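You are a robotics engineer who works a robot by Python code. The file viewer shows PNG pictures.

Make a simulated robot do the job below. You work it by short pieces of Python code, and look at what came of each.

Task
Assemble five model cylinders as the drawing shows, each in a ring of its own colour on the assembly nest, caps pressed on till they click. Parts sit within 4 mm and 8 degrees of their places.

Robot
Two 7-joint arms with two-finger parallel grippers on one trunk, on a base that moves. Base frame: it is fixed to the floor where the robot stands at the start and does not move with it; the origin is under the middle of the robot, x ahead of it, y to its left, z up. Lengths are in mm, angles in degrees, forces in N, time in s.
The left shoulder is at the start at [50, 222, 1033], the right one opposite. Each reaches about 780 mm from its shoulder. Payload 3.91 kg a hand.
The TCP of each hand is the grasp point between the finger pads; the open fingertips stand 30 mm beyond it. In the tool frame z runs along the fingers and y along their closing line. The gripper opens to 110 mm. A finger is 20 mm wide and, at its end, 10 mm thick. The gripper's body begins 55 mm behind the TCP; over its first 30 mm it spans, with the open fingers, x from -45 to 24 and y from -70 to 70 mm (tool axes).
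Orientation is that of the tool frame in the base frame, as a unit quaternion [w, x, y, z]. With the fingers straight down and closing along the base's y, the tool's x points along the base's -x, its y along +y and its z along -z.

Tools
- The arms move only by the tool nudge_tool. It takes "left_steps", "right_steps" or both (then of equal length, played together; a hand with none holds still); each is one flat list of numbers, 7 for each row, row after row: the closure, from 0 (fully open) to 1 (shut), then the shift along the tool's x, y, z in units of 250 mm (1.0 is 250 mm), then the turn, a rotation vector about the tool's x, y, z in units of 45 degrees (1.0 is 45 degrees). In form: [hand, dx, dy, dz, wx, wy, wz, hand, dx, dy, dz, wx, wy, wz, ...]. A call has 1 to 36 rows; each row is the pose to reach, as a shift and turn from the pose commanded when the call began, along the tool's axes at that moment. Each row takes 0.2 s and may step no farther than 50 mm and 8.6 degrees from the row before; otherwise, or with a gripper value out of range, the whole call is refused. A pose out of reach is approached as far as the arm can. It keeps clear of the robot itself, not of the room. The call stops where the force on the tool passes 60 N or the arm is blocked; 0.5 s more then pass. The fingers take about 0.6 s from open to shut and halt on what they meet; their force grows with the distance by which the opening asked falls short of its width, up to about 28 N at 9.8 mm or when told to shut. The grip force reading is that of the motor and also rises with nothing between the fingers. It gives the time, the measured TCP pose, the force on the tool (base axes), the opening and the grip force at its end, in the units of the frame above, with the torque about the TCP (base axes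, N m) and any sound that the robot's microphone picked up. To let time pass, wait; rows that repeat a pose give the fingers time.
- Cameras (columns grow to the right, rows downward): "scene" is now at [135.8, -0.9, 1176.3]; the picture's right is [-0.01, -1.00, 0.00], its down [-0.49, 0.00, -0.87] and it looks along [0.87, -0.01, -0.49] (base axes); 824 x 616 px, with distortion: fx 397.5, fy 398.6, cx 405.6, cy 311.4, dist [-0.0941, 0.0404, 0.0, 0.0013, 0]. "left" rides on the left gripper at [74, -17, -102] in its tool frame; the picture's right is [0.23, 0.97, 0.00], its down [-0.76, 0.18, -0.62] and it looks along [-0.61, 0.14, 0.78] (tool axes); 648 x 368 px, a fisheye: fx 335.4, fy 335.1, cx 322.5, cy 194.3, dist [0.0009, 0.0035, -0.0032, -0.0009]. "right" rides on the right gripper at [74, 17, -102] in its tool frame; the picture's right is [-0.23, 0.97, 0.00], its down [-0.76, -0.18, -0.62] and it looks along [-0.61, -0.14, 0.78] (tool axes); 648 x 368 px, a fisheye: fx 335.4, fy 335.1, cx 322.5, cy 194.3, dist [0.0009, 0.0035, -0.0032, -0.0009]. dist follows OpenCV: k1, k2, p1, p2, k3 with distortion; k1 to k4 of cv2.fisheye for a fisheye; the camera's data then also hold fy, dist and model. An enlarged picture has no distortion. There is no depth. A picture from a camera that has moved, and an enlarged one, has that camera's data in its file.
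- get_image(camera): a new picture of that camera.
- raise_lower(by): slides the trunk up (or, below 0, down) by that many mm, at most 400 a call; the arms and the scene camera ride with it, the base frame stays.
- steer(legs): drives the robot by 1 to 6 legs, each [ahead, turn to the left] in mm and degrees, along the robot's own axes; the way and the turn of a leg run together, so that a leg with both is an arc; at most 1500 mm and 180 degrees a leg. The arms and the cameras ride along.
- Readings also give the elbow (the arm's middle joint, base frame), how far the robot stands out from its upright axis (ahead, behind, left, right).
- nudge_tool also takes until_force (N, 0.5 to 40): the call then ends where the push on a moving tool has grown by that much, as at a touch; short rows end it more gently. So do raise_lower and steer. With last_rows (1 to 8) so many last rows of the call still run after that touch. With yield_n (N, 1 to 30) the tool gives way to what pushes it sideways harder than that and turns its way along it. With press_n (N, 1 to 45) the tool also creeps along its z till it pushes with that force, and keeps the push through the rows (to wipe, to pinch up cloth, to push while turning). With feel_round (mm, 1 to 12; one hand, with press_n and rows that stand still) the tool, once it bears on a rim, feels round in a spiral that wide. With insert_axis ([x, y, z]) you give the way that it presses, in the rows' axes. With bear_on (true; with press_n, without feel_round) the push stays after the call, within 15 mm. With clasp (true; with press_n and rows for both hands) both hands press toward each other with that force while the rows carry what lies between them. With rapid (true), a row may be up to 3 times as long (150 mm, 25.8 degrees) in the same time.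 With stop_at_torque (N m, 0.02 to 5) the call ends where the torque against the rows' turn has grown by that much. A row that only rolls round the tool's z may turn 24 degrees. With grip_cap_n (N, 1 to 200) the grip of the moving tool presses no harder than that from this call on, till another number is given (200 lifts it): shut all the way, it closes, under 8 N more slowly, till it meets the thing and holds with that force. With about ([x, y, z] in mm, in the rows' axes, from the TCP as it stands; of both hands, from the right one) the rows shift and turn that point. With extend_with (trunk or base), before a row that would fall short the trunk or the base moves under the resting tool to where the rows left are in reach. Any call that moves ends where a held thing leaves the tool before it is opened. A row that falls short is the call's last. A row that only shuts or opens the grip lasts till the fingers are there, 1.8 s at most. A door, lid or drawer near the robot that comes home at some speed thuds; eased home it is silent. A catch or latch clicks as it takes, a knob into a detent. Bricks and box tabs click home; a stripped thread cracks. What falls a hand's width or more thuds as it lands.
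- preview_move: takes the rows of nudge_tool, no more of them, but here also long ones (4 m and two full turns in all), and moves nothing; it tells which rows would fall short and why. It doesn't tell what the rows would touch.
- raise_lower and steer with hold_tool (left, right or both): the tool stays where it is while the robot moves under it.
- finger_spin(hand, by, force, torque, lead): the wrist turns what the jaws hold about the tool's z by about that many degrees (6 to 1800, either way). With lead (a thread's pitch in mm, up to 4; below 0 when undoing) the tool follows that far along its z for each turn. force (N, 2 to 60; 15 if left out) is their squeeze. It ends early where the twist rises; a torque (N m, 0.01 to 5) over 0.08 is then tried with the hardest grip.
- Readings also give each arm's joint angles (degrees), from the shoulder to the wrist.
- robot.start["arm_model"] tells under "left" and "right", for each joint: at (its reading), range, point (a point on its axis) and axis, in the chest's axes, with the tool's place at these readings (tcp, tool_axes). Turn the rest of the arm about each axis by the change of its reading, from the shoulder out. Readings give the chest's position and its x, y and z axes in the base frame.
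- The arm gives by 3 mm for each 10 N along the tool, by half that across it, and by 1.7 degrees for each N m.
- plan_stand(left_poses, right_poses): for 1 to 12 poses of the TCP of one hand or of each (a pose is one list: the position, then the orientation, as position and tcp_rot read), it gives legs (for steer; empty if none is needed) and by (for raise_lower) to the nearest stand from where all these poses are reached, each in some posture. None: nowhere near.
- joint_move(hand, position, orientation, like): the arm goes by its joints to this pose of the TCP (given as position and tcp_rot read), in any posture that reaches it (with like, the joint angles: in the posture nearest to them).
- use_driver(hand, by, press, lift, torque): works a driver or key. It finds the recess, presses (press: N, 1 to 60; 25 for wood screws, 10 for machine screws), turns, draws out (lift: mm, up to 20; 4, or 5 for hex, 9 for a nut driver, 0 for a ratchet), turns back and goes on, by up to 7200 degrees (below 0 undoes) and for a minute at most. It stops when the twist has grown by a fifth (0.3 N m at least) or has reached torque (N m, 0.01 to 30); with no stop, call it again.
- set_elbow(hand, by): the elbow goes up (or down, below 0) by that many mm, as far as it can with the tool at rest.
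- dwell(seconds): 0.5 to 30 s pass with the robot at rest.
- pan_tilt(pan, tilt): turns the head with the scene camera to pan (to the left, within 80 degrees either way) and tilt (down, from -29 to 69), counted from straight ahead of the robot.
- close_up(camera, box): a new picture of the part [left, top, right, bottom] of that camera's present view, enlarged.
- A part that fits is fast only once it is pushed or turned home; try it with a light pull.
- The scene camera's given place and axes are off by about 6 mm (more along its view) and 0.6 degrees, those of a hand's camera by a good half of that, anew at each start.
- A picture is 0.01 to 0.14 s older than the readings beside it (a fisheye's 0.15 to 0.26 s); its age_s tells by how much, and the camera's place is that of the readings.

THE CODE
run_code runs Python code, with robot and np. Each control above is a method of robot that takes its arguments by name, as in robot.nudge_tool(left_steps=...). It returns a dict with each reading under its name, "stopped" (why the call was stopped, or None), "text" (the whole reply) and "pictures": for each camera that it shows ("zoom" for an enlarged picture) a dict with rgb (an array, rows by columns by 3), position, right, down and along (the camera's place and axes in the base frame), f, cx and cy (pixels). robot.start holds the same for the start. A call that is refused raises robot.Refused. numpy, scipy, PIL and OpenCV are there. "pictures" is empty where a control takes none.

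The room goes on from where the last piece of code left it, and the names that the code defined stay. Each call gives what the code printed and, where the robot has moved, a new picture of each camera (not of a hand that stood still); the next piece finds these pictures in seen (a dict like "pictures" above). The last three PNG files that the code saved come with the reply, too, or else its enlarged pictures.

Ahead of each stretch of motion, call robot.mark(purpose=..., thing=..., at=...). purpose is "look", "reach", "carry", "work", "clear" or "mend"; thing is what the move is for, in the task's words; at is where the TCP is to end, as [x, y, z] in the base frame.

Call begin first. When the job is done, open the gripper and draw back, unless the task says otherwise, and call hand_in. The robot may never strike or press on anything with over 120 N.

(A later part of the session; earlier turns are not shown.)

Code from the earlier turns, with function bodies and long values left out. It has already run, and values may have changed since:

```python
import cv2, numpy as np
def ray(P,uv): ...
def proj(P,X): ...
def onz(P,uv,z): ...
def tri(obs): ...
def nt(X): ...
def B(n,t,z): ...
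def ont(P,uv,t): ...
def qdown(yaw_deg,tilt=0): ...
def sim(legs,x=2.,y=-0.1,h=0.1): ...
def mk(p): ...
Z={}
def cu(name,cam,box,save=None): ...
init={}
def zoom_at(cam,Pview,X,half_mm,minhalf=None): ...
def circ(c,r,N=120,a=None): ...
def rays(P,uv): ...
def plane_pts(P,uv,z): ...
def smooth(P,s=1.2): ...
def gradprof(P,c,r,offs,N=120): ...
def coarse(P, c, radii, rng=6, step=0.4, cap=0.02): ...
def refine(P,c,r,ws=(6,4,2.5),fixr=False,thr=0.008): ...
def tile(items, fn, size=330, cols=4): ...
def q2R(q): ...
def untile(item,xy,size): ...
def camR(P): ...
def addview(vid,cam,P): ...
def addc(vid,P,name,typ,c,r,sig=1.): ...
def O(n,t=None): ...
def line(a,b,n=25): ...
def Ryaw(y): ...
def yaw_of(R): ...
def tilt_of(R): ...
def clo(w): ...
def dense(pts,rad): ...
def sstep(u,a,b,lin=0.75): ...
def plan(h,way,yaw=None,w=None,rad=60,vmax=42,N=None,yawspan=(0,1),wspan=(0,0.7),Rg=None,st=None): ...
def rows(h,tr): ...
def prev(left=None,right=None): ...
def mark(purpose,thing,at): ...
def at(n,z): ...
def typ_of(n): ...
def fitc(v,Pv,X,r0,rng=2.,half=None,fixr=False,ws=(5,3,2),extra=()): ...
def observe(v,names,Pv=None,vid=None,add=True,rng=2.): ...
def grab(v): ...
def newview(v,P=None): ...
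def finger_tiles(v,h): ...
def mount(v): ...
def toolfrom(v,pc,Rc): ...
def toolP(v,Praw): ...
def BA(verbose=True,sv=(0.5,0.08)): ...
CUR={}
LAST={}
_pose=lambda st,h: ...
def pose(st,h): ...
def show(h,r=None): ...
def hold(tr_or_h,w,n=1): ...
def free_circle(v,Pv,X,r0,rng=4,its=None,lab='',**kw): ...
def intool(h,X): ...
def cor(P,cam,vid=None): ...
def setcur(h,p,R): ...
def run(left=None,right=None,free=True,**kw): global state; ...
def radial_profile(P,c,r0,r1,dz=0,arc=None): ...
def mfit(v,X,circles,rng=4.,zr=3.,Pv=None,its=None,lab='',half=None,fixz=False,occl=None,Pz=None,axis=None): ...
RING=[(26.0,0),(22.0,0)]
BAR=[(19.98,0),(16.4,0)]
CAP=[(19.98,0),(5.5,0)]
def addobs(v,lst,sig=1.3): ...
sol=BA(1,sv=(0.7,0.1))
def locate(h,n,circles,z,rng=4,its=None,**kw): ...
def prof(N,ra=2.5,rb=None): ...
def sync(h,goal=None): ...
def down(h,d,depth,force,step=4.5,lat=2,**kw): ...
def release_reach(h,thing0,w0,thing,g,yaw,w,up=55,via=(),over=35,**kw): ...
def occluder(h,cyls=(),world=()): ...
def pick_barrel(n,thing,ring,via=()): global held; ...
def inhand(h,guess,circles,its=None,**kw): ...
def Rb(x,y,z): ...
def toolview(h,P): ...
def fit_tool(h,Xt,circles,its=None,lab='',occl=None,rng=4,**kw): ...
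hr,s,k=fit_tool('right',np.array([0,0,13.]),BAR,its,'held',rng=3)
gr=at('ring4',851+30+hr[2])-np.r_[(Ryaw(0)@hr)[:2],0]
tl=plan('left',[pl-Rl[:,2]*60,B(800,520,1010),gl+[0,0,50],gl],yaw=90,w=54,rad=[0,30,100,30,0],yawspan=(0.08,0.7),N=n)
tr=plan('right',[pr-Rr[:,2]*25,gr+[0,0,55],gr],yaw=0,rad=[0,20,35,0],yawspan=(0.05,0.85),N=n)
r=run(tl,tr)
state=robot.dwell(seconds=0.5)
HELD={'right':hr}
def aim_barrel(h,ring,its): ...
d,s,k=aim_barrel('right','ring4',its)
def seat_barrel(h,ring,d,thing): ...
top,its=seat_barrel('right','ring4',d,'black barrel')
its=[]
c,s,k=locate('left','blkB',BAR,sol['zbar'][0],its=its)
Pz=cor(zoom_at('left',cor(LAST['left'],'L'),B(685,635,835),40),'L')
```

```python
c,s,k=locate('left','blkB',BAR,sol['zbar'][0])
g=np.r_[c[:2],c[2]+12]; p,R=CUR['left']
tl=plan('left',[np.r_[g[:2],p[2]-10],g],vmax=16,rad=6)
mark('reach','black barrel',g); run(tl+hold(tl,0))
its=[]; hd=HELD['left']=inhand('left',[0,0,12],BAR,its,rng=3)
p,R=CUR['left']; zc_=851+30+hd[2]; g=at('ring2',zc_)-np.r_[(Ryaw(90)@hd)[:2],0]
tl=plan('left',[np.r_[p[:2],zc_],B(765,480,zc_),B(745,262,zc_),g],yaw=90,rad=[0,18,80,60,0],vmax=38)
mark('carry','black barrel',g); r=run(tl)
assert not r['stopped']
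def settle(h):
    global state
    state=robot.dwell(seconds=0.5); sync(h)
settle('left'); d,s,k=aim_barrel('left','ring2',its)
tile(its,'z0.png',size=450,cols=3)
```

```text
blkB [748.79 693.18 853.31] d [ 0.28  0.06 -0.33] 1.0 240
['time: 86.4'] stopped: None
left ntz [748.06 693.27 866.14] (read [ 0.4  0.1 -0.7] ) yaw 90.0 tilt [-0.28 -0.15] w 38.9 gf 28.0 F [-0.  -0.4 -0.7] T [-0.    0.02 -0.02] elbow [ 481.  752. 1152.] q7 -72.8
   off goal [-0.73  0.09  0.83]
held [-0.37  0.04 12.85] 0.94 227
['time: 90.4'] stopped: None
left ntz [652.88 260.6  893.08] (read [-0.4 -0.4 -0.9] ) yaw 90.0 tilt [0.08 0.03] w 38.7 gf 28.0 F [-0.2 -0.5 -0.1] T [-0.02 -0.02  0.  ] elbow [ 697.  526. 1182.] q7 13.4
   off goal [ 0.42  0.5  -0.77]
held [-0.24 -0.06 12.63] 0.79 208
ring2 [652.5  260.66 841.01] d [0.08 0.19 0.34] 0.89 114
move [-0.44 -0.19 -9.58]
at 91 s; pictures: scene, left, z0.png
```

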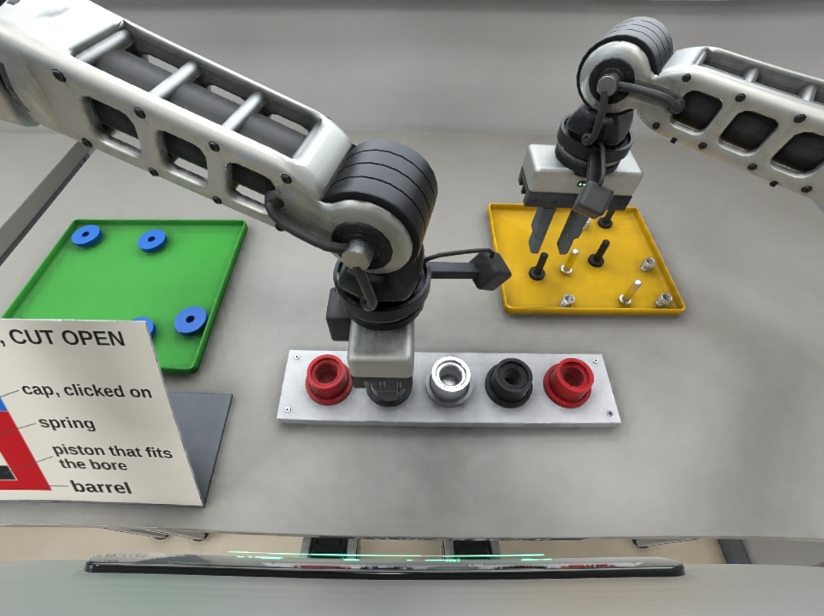

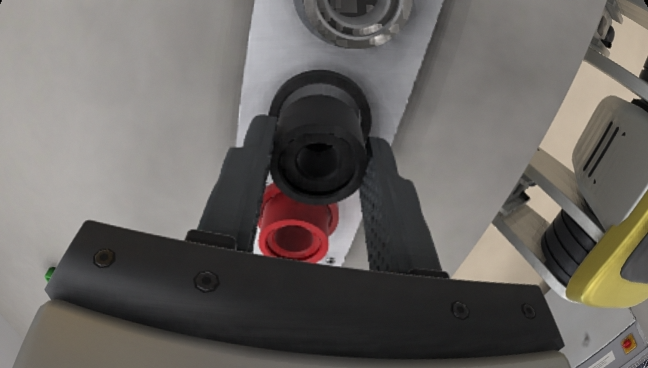

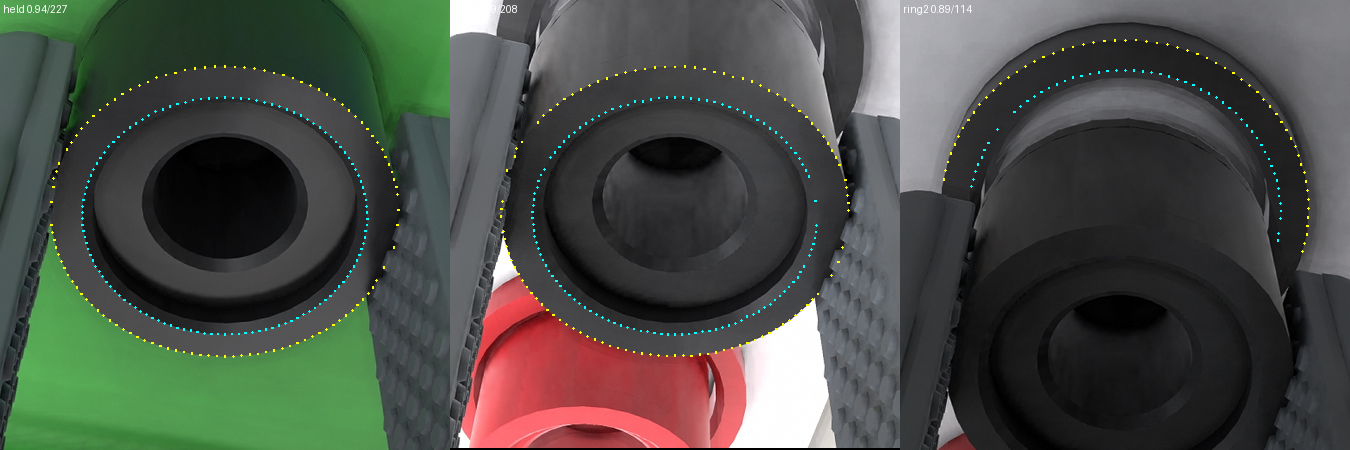

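```python
top,its=seat_barrel('left','ring2',d,'black barrel')
assert abs(top[2]-863.5)<1.6
release_reach('left','black barrel',52,'cap',at('cap4',835+30+10)+B(0,-1.5,0),90,50,up=45,over=25,via=[(760,330,915)])
```

```text
['time: 92.8', "stopped in row 6 (left hand): the force on the tool changed by as much as was asked; the commanded pose now lies on the row's line, as far along as the tool got"] stopped: stopped in row 6 (left hand): the force on the tool changed by as much as was asked; the commanded pose now lies on the row's line, as far along as the tool got
left ntz [653.17 259.6  876.33] (read [-0.5 -1.3  0.6] ) yaw 90.0 tilt [0.07 0.08] w 38.7 gf 27.7 F [-1.   0.3  1.3] T [ 0.05  0.02 -0.04] elbow [ 697.  524. 1169.] q7 13.9
   off goal [ 0.81 -0.74  5.69]
held [-0.34 -0.08 12.85] 0.83 216
barrel top [653.27 259.96 863.49] from ring [ 0.85 -0.5   0.49]
['time: 93.5'] stopped: None
left ntz [653.16 259.6  876.28] (read [-0.5 -1.3  0.6] ) yaw 90.0 tilt [0.06 0.08] w 52.4 gf 0.0 F [-0.  -0.5  0.2] T [-0.03 -0.01  0.01] elbow [ 697.  524. 1169.] q7 13.9
   off goal [-0.02 -0.   -0.06]
['time: 97.1'] stopped: None
left ntz [872.44 618.59 875.03] (read [-0.5  0.1  0.8] ) yaw 90.0 tilt [0.08 0.02] w 50.9 gf 0.0 F [-0.5  0.5 -0.7] T [ 0.01 -0.02  0.  ] elbow [ 603.  693. 1147.] q7 -70.9
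   off goal [ 0.23 -0.7   0.03]
at 97 s; pictures: scene, left, 319_zoom.png
```

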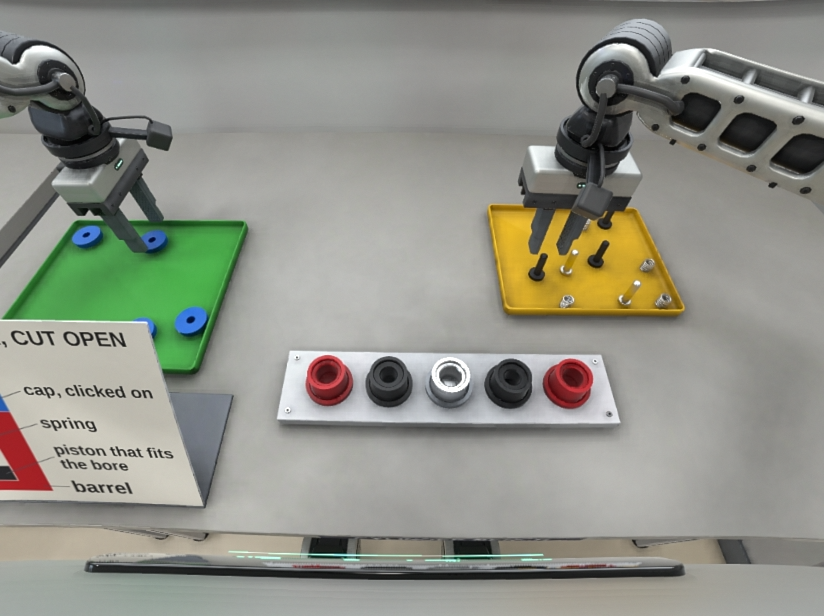

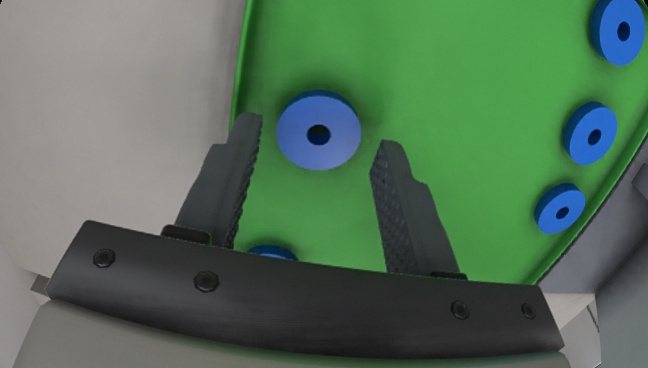

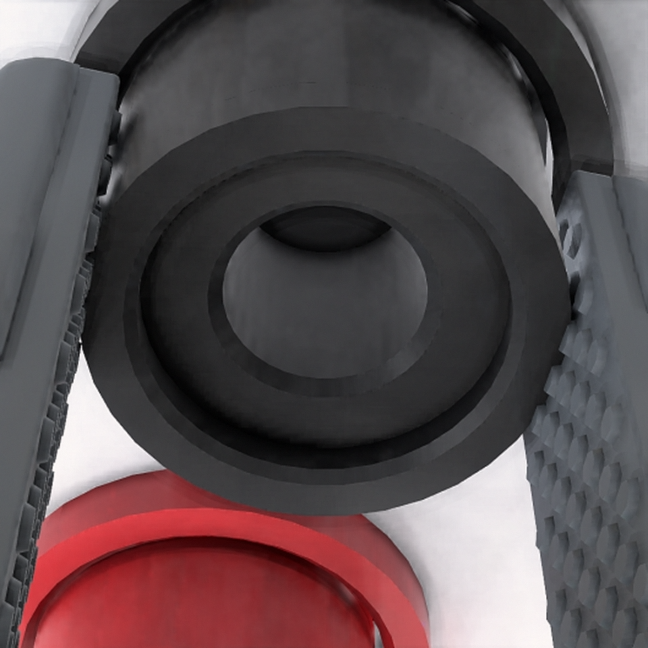

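```python
Ps=grab('S'); its=[]
for i in range(1,6):
    n='ring%d'%i; c,s,k=mfit('S',at(n,863),BAR,rng=2,its=its,lab=n,Pv=Ps); print(n,nt(c),s,k)
sync('right')
Praw,P,c,rr,e,rms=fitc('R',LAST['right'],at('pb1',866),3.05,rng=2.5,half=30); print(nt(c),rr,len(e))
print('top',radial_profile(P,c,2.5,5.5))
for dz in (-1,-1.5,-2): print(dz,radial_profile(P,c,3.5,5.5,dz))
for dz in (-35,-36,-37): print(dz,radial_profile(P,c,9,12,dz))
its.append((P,c-[0,0,18],30,[proj(P,circ(c-[0,0,1.5],4.6,30)),proj(P,circ(c-[0,0,36.5],11,60)),proj(P,circ(c-[0,0,42],11,60))],'piston'))
tile(its[:5],'z0.png',size=300,cols=5); tile(its[5:],'z1.png',size=900,cols=1)
```

```text
ring1 [653.28 326.58 863.  ] 0.99 236
ring2 [653.38 260.47 862.95] 0.94 235
ring3 [653.2 194.8 863. ] 0.98 239
ring4 [652.88 128.51 862.78] 0.95 236
ring5 [654.08  62.1  862.55] 0.99 239
[822.72  63.97 866.  ] 3.0145641961199954 116
top [(2.97, 1.0), (3.37, 0.93), (3.72, 0.93), (4.37, 0.65), (4.67, 0.54), (5.07, 0.64), (5.17, 0.64)]
-1 [(3.92, 0.66), (4.87, 1.0)]
-1.5 [(3.97, 0.59), (4.77, 1.0), (5.07, 1.0)]
-2 [(3.67, 0.64), (4.62, 0.87), (4.97, 1.0)]
-35 [(10.73, 0.84), (11.03, 0.78), (11.43, 0.83), (11.68, 0.79), (11.83, 0.77)]
-36 [(10.58, 0.87), (10.98, 0.86), (11.53, 0.75)]
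-37 [(10.38, 0.87), (10.88, 0.88), (11.13, 0.88), (11.58, 0.61)]
at 97 s; pictures: z0.png, z1.png
```

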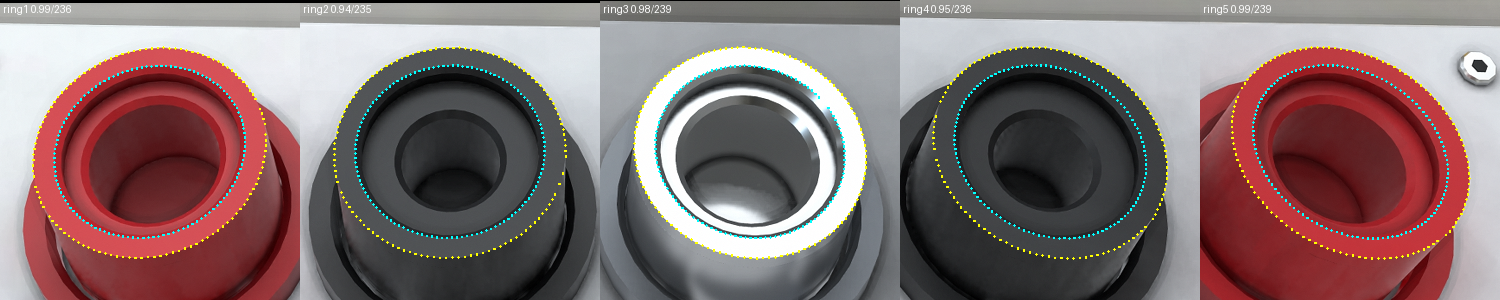

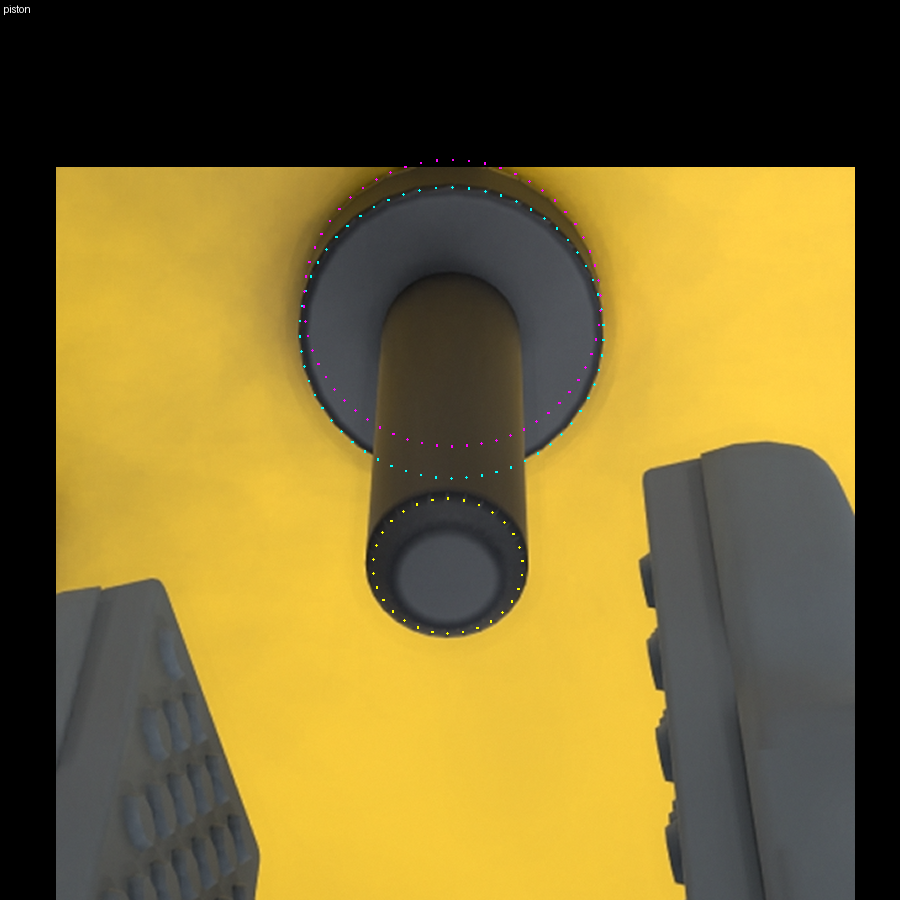

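```python
BARXY={i:B(n_,t_,0)[:2] for i,(n_,t_) in enumerate([(653.0,326.4),(653.0,260.4),(652.8,194.6),(652.5,128.4),(653.6,62.2)],1)}
for i in BARXY: sol['obar%d'%i]=BARXY[i]
PTOP=[(3.0,0),(5.0,-1.8)]
def PHEAD(n): return [(11.0,-0.6),(10.45,0)] if n[1]=='b' else [(8.0,-0.6),(7.45,0)]
def PALL(n): return PTOP+[(r_,dz-36.6) for r_,dz in PHEAD(n)]
def held_piston(n,guess,its):
    p,R=CUR['right']; X=p+R@np.array(guess,float)
    Pz=cor(zoom_at('right',cor(LAST['right'],'R'),X-[0,0,20],34),'R')
    oc=occluder('right',[(guess[0],guess[1],4.6,guess[2]+2.5,guess[2]+36)])
    c,s,k=mfit('R',X,PALL(n),rng=2,zr=2,Pz=Pz,occl=oc)
    ct,s1,k1=mfit('R',c,PTOP,rng=1,fixz=True,Pz=Pz,its=its,lab='top',occl=occluder('right'))
    t=intool('right',ct); oc=occluder('right',[(t[0],t[1],5,t[2],t[2]+36)])
    ch,s2,k2=mfit('R',c-[0,0,36.6],PHEAD(n),rng=2,fixz=True,Pz=Pz,its=its,lab='head',occl=oc)
    hd=intool('right',ch); print('held top',t,'head',hd,(s,k),(s1,k1),(s2,k2)); return t,hd
def pick_piston(n,i,thing):
    its=[]
    c,s,k=locate('right',n,PALL(n),866,rng=3,zr=3,its=its,half=34,occl=occluder('right',world=[(at(n,0),3.0,830,862)])); assert s>0.45,s
    g=np.r_[c[:2],866+17.5]; p,R=CUR['right']
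    tr=plan('right',[np.r_[g[:2],p[2]-7],g],vmax=12,rad=5)
    mark('reach',thing,g); run(right=tr+hold(tr,0))
    assert 6.5<state['right_grip_width']<11
    t,hd=held_piston(n,[0,0,17.5],its); HELD['right']=t
    p,R=CUR['right']; g=at('bar%d'%i,868.5+hd[2]+6)-np.r_[(Ryaw(0)@hd)[:2],0]
    m=g+B(62,-15,5)
    tr=plan('right',[p+[0,0,30],m,g+[0,0,2]+B(10,0,0),g],yaw=0,rad=[0,20,50,8,0],vmax=36)
    mark('carry',thing,g); r=run(right=tr); assert not r['stopped']
    return its
def aim_piston(n,i,its):
    settle('right'); t,hd=held_piston(n,HELD['right'],its); HELD['right']=t; p,R=CUR['right']
    rh=PHEAD(n)[0][0]
    cb,s,k=locate('right','bar%d'%i,BAR,863.5,rng=3.5,zr=2,its=its,occl=occluder('right',[(t[0],t[1],5,t[2],hd[2]),(hd[0],hd[1],rh,hd[2],hd[2]+6)]))
    d=cb-(p+R@(hd+[0,0,6])); print('move',nt(d)); return d
its=pick_piston('pb1',1,'black piston')
d=aim_piston('pb1',1,its)
tile(its,'z0.png',size=420,cols=3)
```

```text
pb1 [822.77  63.9  865.85] d [-0.32 -0.66 -0.15] 0.96 394
['time: 98.4'] stopped: None
right ntz [823.93  65.05 884.37] (read [-0.8 -0.9 -1.3] ) yaw -0.2 tilt [0.06 0.3 ] w 8.7 gf 27.8 F [ 0.2 -0.1 -0.1] T [-0.06  0.01  0.02] elbow [ 641. -159. 1070.] q7 -125.6
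   off goal [1.16 1.15 0.87]
held top [ 0.74 -0.06 17.07] head [ 0.63  0.19 53.67] (0.92, 161) (0.97, 122) (0.99, 117)
['time: 101.7'] stopped: None
right ntz [653.37 325.66 927.34] (read [-0.2 -0.3 -0.3] ) yaw -0.1 tilt [0.01 0.15] w 8.7 gf 27.8 F [-0.2 -0.6 -0.2] T [0.   0.   0.02] elbow [ 706.   46. 1081.] q7 -75.5
   off goal [-0.25 -0.55 -0.83]
held top [ 0.71  0.   17.1 ] head [ 0.61  0.11 53.7 ] (0.95, 151) (0.96, 109) (0.97, 117)
bar1 [653.47 325.74 863.91] d [ 0.47 -0.66  0.41] 0.94 141
move [ 0.6  -0.38 -3.73]
at 102 s; pictures: scene, right, z0.png
```

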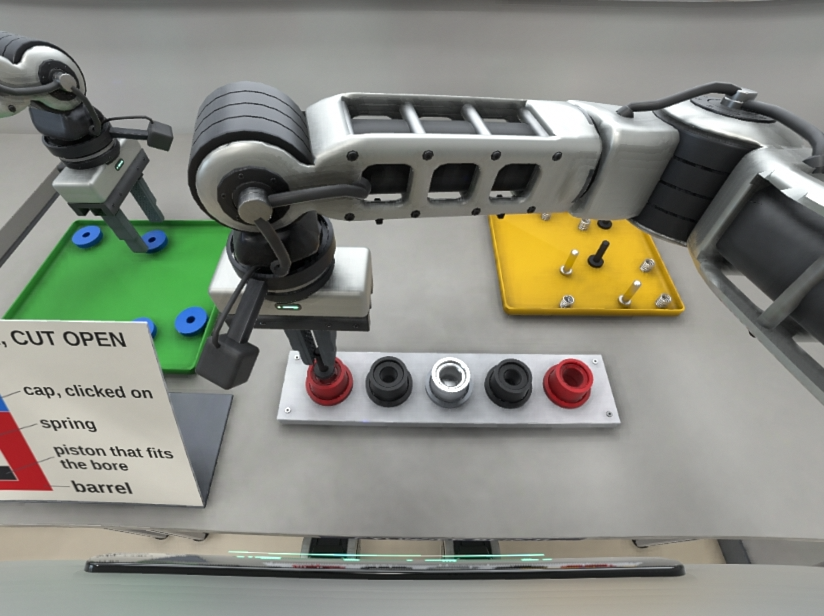

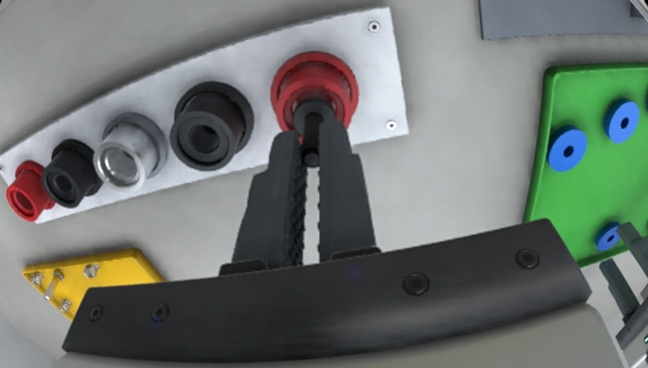

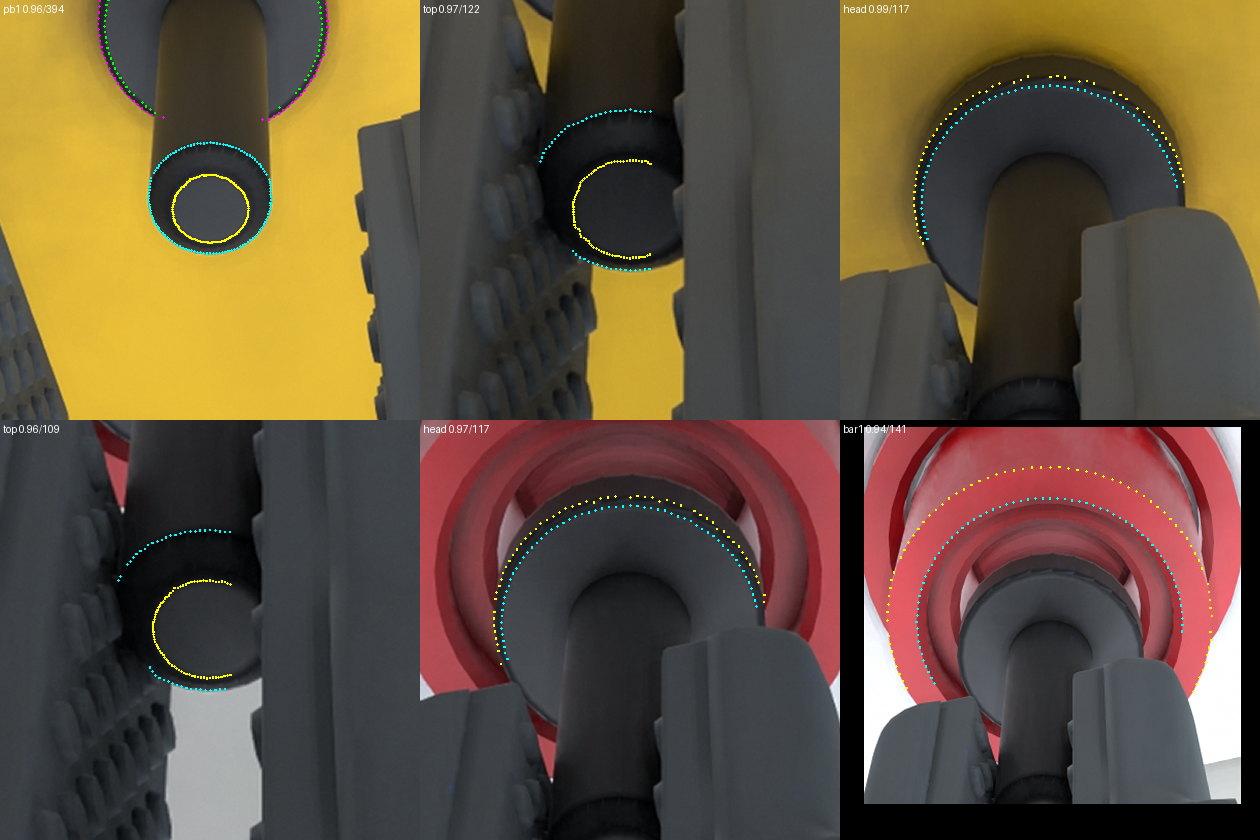

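```python
def seat_piston(n,i,d,thing):
    mark('carry',thing,CUR['right'][0]+d+[0,0,-26])
    r=down('right',d,-d[2]+26+3.5,6,lat=1)
    its=[]; p,R=CUR['right']; t=HELD['right']
    ct,s1,k1=mfit('R',p+R@t,PTOP,rng=1.5,zr=1,its=its,lab='top',occl=occluder('right'))
    cb,s,k=locate('right','bar%d'%i,BAR,863.5,rng=3,zr=2,its=its,occl=occluder('right',[(t[0],t[1],5,t[2],t[2]+40)]))
    print('top in tool',intool('right',ct),'rod top over barrel top',nt(ct-cb),'by grip',nt(p+R@t-cb)); return (p+R@t-cb)[2],its
hh,its=seat_piston('pb1',1,d,'black piston')
tile(its,'z0.png',size=450,cols=2)
```

```text
['time: 104.7', "stopped in row 8 (right hand): the force on the tool changed by as much as was asked; the commanded pose now lies on the row's line, as far along as the tool got"] stopped: stopped in row 8 (right hand): the force on the tool changed by as much as was asked; the commanded pose now lies on the row's line, as far along as the tool got
right ntz [653.39 325.21 896.79] (read [-0.5 -0.9  0.2] ) yaw -0.2 tilt [-0.09 -0.07] w 8.7 gf 27.8 F [0.4 1.1 0.4] T [-0.01 -0.02  0.  ] elbow [ 700.   39. 1068.] q7 -76.4
   off goal [-0.69 -0.11  2.68]
bar1 [652.53 325.74 863.41] d [-0.47 -0.66 -0.09] 0.96 104
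top in tool [ 1.63  0.36 15.45] rod top over barrel top [-0.8  -0.18 17.93] by grip [ 0.11 -0.54 16.28]
at 105 s; pictures: scene, right, z0.png
```

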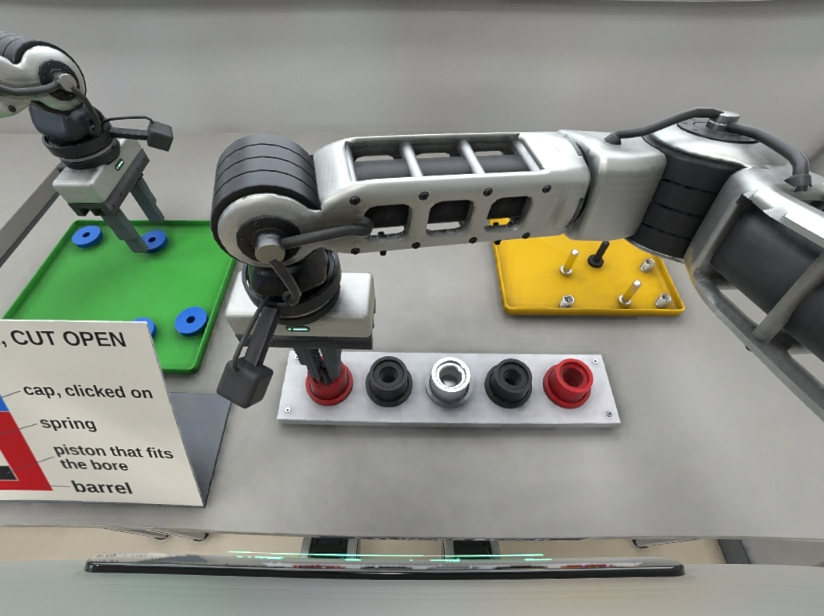

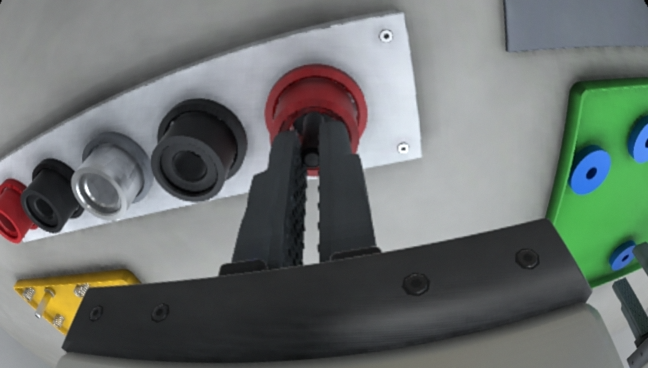

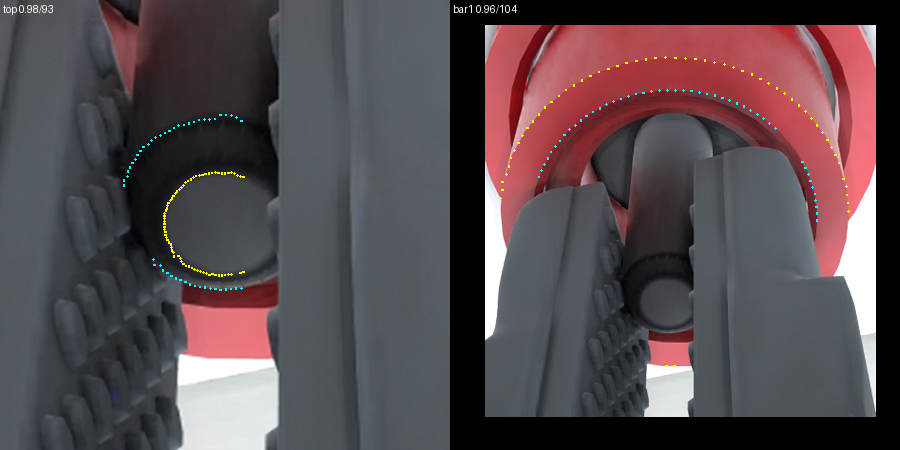

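```python
release_reach('right','black piston',24,'silver piston',at('ps1',866+30+9),0,24,up=36,over=14)
settle('right')
its=pick_piston('ps1',2,'silver piston')
d=aim_piston('ps1',2,its)
tile(its,'z0.png',size=420,cols=3)
```

```text
['time: 105.2'] stopped: None
right ntz [653.35 325.18 896.75] (read [-0.6 -0.9  0.2] ) yaw -0.2 tilt [-0.09 -0.08] w 23.7 gf 0.0 F [-0.3 -0.2  0.4] T [-0.01  0.   -0.01] elbow [ 700.   39. 1068.] q7 -76.4
   off goal [-0.04 -0.03 -0.04]
['time: 108.3'] stopped: None
right ntz [832.5   22.63 905.07] (read [ 0.  -1.5 -0.4] ) yaw 0.1 tilt [-0.02  0.03] w 23.7 gf 0.1 F [ 0.5  0.8 -0.7] T [-0.03 -0.02  0.  ] elbow [ 627. -182. 1095.] q7 -131.8
   off goal [1.68 0.52 0.07]
ps1 [829.92  22.17 867.29] d [-0.89  0.06  1.29] 0.89 273
['time: 110.1'] stopped: None
right ntz [830.96  22.31 882.61] (read [-0.4 -0.6  0.4] ) yaw 0.2 tilt [-0.05  0.05] w 8.9 gf 27.7 F [ 1.2  0.1 -0.9] T [0.03 0.01 0.  ] elbow [ 626. -183. 1085.] q7 -131.9
   off goal [ 1.04  0.14 -0.89]
held top [-1.21  0.05 17.69] head [-0.9  -0.76 54.29] (0.84, 103) (0.9, 85) (0.89, 75)
['time: 113.4'] stopped: None
right ntz [652.17 261.54 930.22] (read [ 0.1 -0.7 -0.9] ) yaw 0.1 tilt [-0.05  0.01] w 8.9 gf 28.1 F [ 0.3 -0.5  0.3] T [-0.   -0.01  0.  ] elbow [ 702.  -22. 1079.] q7 -76.2
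   off goal [0.07 0.38 1.44]
held top [ 0.06  0.38 15.53] head [-0.02 -0.33 52.13] (0.8, 141) (0.82, 78) (0.88, 82)
bar2 [653.43 260.21 864.3 ] d [ 0.43 -0.19  0.8 ] 0.87 137
move [ 1.38 -1.09 -7.88]
at 114 s; pictures: scene, right, z0.png
```

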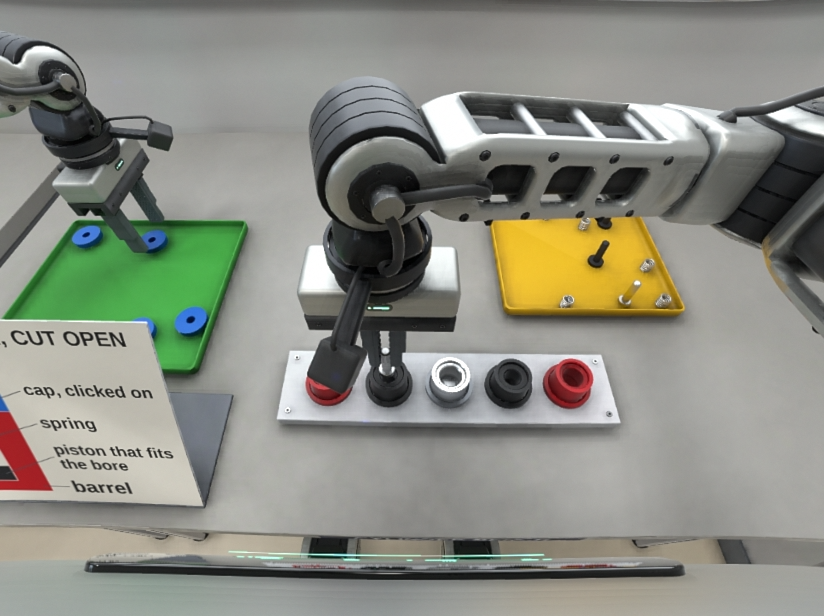

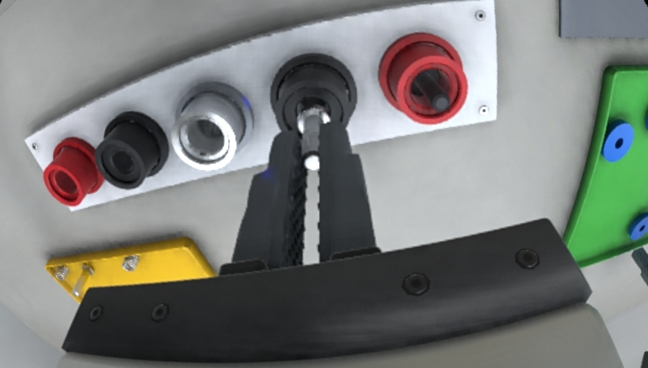

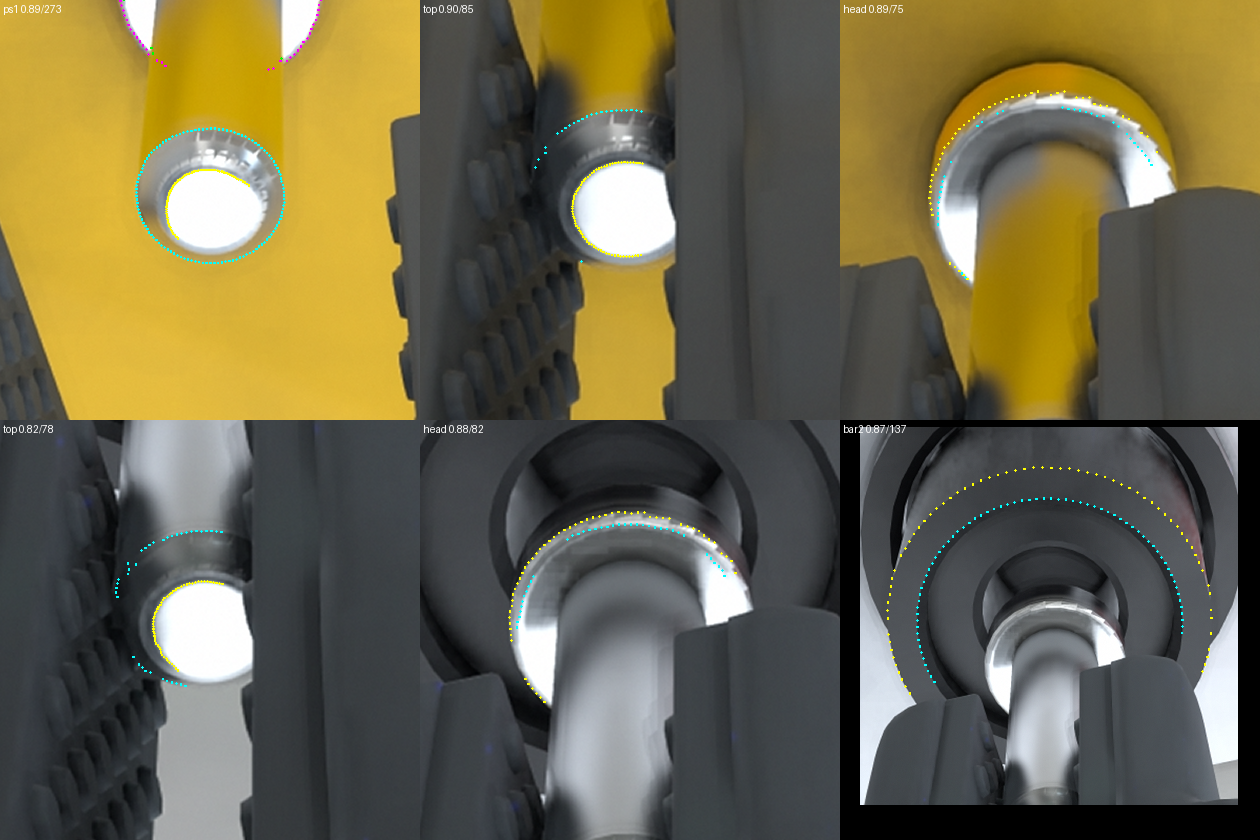

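```python
p,R=CUR['right']; Ph=its[4][0]; Pb=its[5][0]; cb=its[5][1]
print('bore',radial_profile(Pb,cb,7.5,10.5,-5.3,arc=(np.radians(90),np.radians(200))),radial_profile(Pb,cb,9,11,-4,arc=(np.radians(90),np.radians(200))))
ov=[]
for x,z in [(-0.5,16.5)]:
    c=p+R@np.array([x,0.05,z])
    ov=[np.vstack([proj(Ph,circ(c,3,30)),proj(Ph,circ(c-[0,0,1.8],5,40))]),proj(Ph,circ(c-[0,0,37.2],8,60)),proj(Ph,circ(c-[0,0,36.6],5,40)),proj(Ph,circ(c-[0,0,41.6],8,60))]
tile([(Ph,c-[0,0,22],24,ov,'')],'z0.png',size=1000,cols=1)
```

```text
bore [(7.82, 0.84), (8.27, 0.84), (8.52, 1.0), (8.67, 0.99), (9.42, 0.8)] [(9.78, 0.87)]
at 114 s; pictures: z0.png
```

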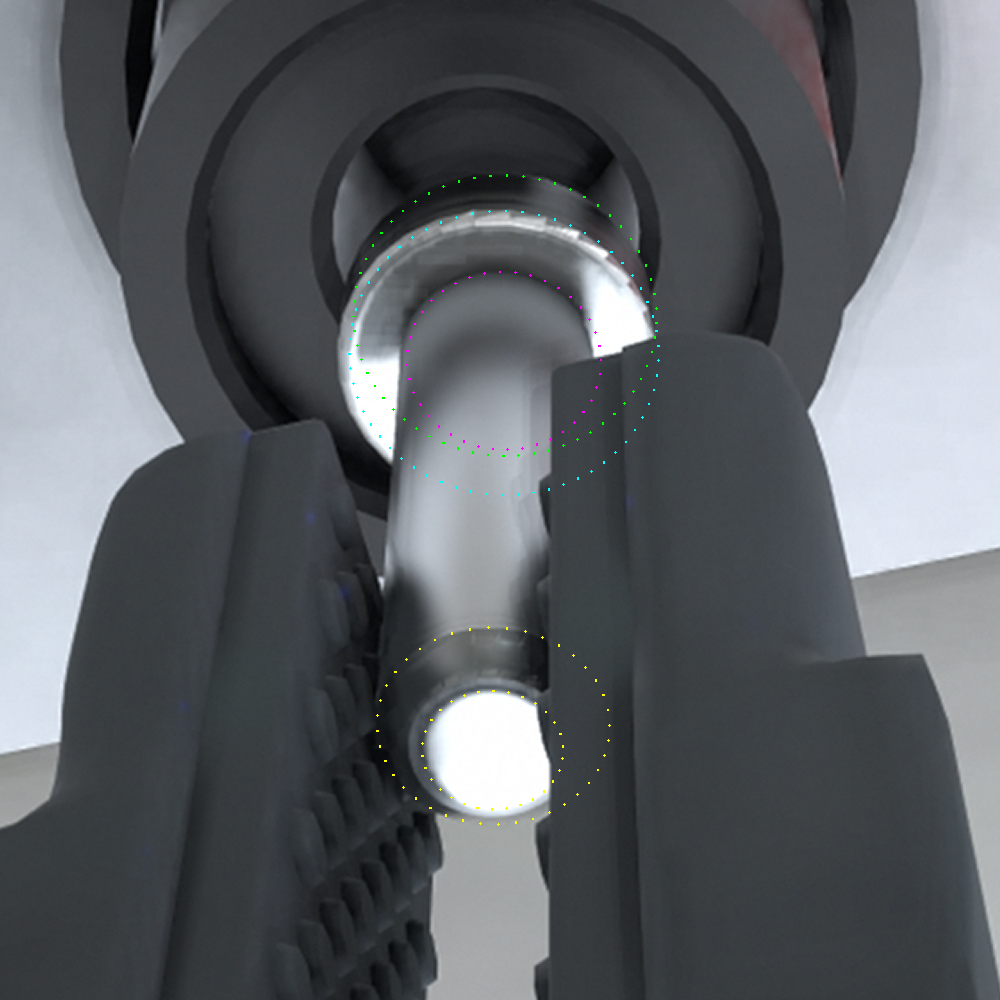

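```python
HELD['right']=np.array([-0.5,0.05,16.5])
d=cb-(p+R@np.array([-0.55,-0.35,59.1])); print(nt(d))
hh,its=seat_piston('ps1',2,d,'silver piston')
tile(its,'z0.png',size=450,cols=2)
```

```text
[ 0.85 -1.07 -6.91]
['time: 116.4', "stopped in row 9 (right hand): the force on the tool changed by as much as was asked; the commanded pose now lies on the row's line, as far along as the tool got"] stopped: stopped in row 9 (right hand): the force on the tool changed by as much as was asked; the commanded pose now lies on the row's line, as far along as the tool got
right ntz [651.32 259.94 896.33] (read [ 0.5 -0.1 -0.3] ) yaw 0.3 tilt [-0.1   0.11] w 8.9 gf 28.2 F [0.  0.1 0.3] T [ 0.01 -0.   -0.02] elbow [ 696.  -24. 1066.] q7 -77.4
   off goal [-1.67 -0.59  2.44]
bar2 [651.67 260.27 863.93] d [-1.33 -0.13  0.43] 0.94 89
top in tool [ 0.16  0.34 15.38] rod top over barrel top [-0.53  0.04 17.02] by grip [ 0.12 -0.24 15.91]
at 116 s; pictures: scene, right, z0.png
```

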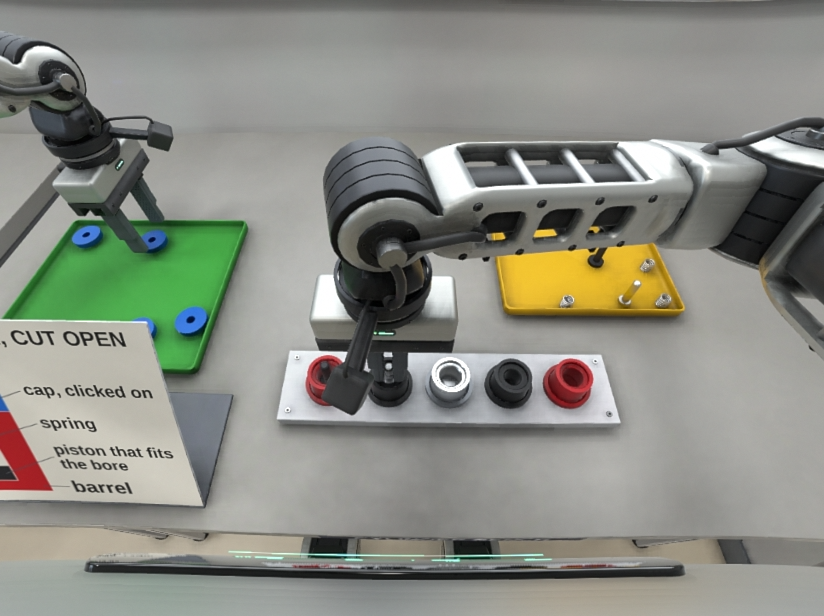

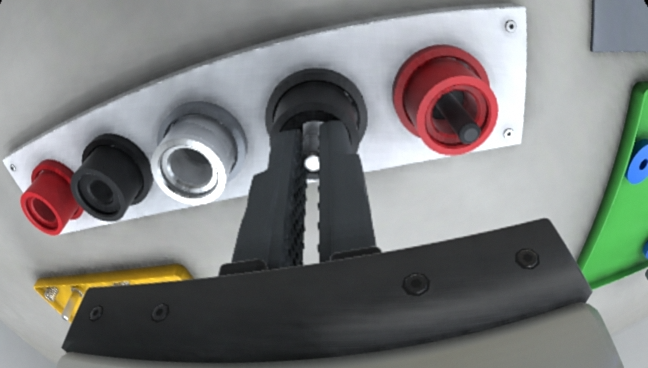

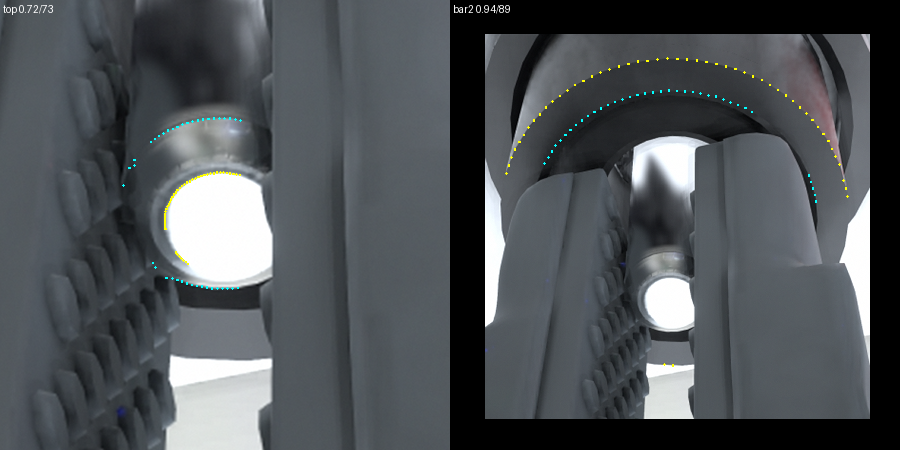

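```python
release_reach('right','silver piston',24,'black piston',at('pb2',866+30+9),0,24,up=36,over=14)
settle('right')
its=pick_piston('pb2',3,'black piston')
d=aim_piston('pb2',3,its)
tile(its,'z0.png',size=420,cols=3)
```

```text
['time: 117.0'] stopped: None
right ntz [651.3  259.93 896.28] (read [ 0.5 -0.1 -0.4] ) yaw 0.3 tilt [-0.1   0.08] w 23.8 gf 0.0 F [-0.2 -0.4  0.3] T [0.02 0.01 0.  ] elbow [ 696.  -24. 1066.] q7 -77.4
   off goal [-0.02 -0.01 -0.05]
['time: 120.0'] stopped: None
right ntz [848.54 -27.32 906.76] (read [ 0.6 -1.  -0.3] ) yaw -0.1 tilt [ 0.07 -0.05] w 23.8 gf 0.0 F [-0.3 -0.6  0.3] T [0.   0.   0.02] elbow [ 614. -194. 1096.] q7 -140.5
   off goal [-1.17 -1.49  1.76]
pb2 [849.46 -26.16 866.6 ] d [-0.25 -0.32  0.6 ] 0.97 397
['time: 122.0'] stopped: None
right ntz [849.95 -25.83 883.17] (read [ 0.9 -0.3 -0.9] ) yaw -0.2 tilt [ 0.14 -0.14] w 8.5 gf 28.4 F [0.8 0.5 1. ] T [ 0.02 -0.01 -0.02] elbow [ 613. -191. 1091.] q7 -140.7
   off goal [ 0.49  0.33 -0.33]
held top [-0.56 -0.2  17.3 ] head [-0.42 -0.57 53.9 ] (0.96, 130) (1.0, 100) (0.99, 105)
['time: 125.4'] stopped: None
right ntz [652.47 195.98 928.09] (read [ 1.1 -0.3 -0.5] ) yaw -0.1 tilt [ 0.06 -0.06] w 8.5 gf 28.2 F [1.3 0.4 0.1] T [-0.01  0.02 -0.02] elbow [ 684.  -87. 1080.] q7 -79.8
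   off goal [ 0.09  0.81 -0.31]
held top [-0.73 -0.24 17.36] head [-0.49 -0.49 53.96] (0.96, 153) (0.99, 76) (0.95, 107)
bar3 [652.1  195.04 864.41] d [-0.7   0.44  0.91] 0.95 150
move [-0.89 -0.29 -3.63]
at 126 s; pictures: scene, right, z0.png
```

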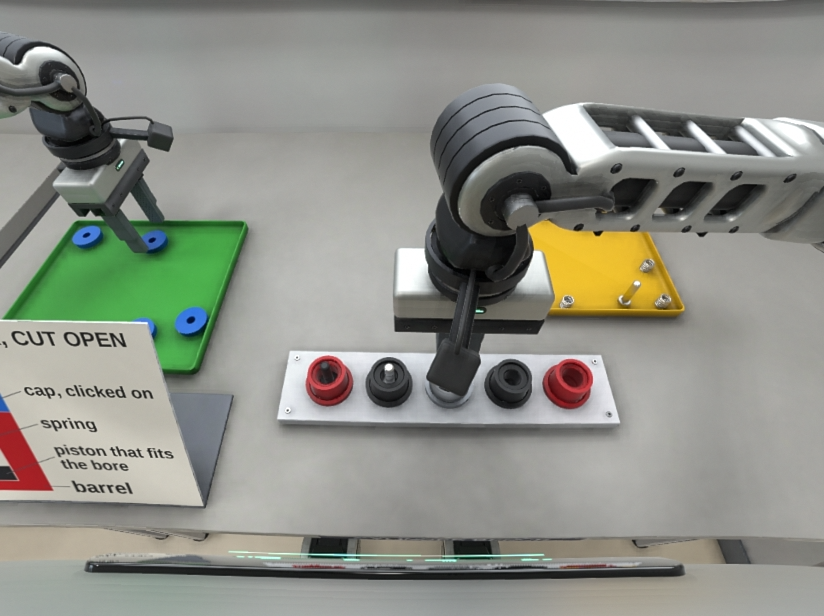

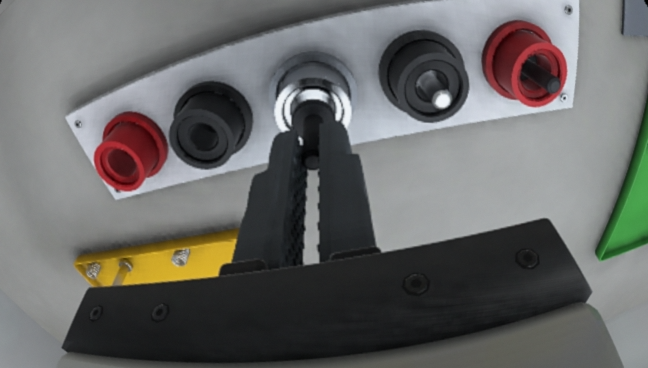

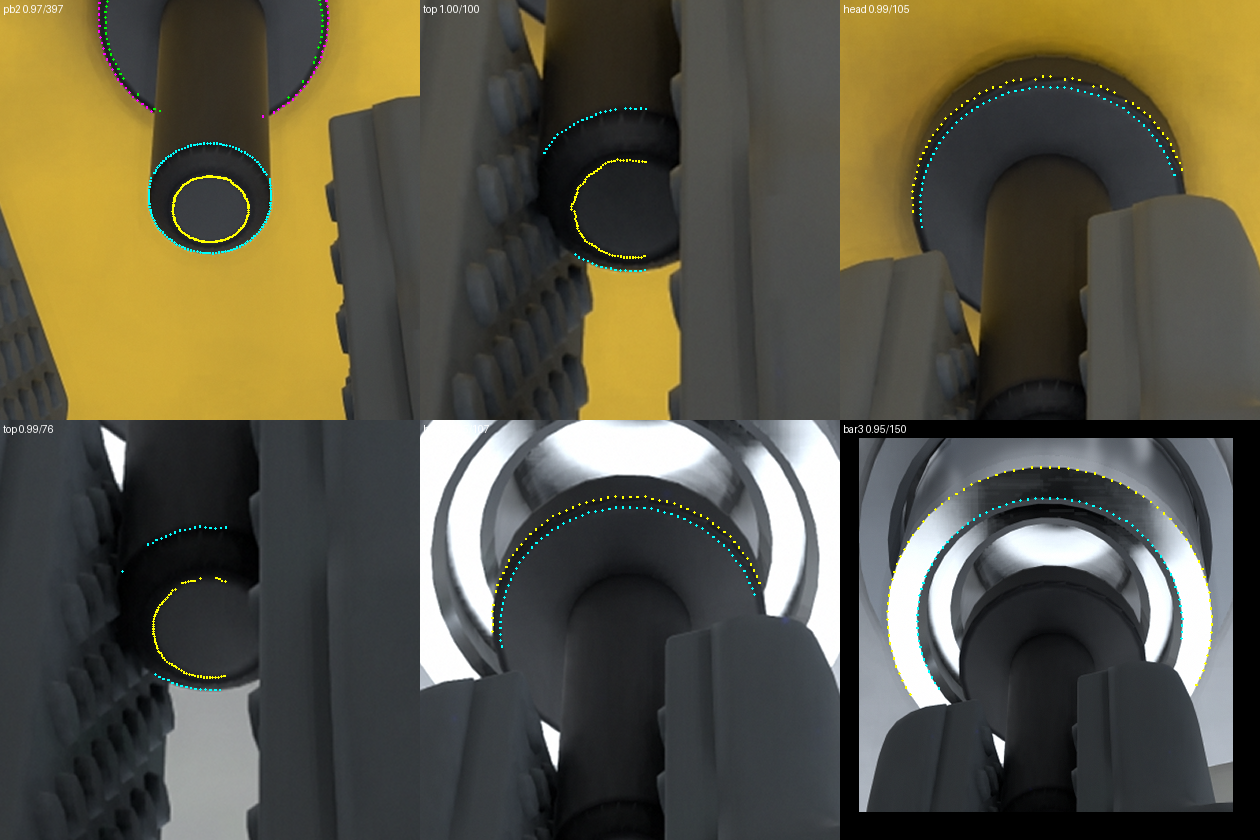

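```python
hh,its=seat_piston('pb2',3,d,'black piston'); assert 15<hh<17.6
release_reach('right','black piston',24,'silver piston',at('ps2',866+30+9),0,24,up=36,over=14)
settle('right'); its=[]
for n in ['s1','s2','s3','s4','s5']: sol['o'+n]=init[n][:2].copy()
for n in ['s2','s3','s1']:
    X=at(n,835); Pz=cor(zoom_at('right',cor(LAST['right'],'R'),X,32),'R'); Z['sp'+n]=Pz
    its.append((Pz,X,30,[proj(Pz,circ(at(n,840.5),7.5,40)),proj(Pz,circ(at(n,823.5),7.5,40)),np.vstack([proj(Pz,line(B(762.5,-118,835),B(762.5,60,835),60)),proj(Pz,line(B(762.5,-118,835),B(900,-118,835),46))])],n))
tile(its,'z0.png',size=520,cols=3)
```

```text
['time: 127.9'] stopped: None
right ntz [651.55 195.52 896.43] (read [ 0.1 -1.1 -0.6] ) yaw -0.3 tilt [ 0.36 -0.13] w 8.5 gf 28.4 F [2.7 0.  1.5] T [-0.02 -0.11  0.02] elbow [ 680.  -89. 1064.] q7 -80.4
   off goal [ 0.14 -0.11  1.56]
bar3 [651.71 194.92 863.96] d [-1.09  0.32  0.46] 0.95 92
top in tool [ 1.57  0.53 13.65] rod top over barrel top [-1.64  1.1  18.82] by grip [ 0.67  0.31 15.12]
['time: 128.5'] stopped: None
right ntz [651.08 195.75 894.99] (read [-0.  -0.8 -0.5] ) yaw -0.3 tilt [ 0.15 -0.1 ] w 23.5 gf 0.2 F [-0.2  0.2  0.4] T [0.   0.01 0.04] elbow [ 677.  -91. 1064.] q7 -80.6
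   off goal [-0.47  0.23 -1.45]
['time: 131.2'] stopped: None
right ntz [782.59 -46.07 904.66] (read [-0.3 -1.5  0.5] ) yaw 0.2 tilt [-0.11  0.05] w 23.5 gf 0.1 F [0.7 0.2 0.5] T [-0.01  0.    0.  ] elbow [ 562. -230. 1101.] q7 -136.3
   off goal [ 2.    0.92 -0.34]
at 132 s; pictures: scene, right, z0.png
```

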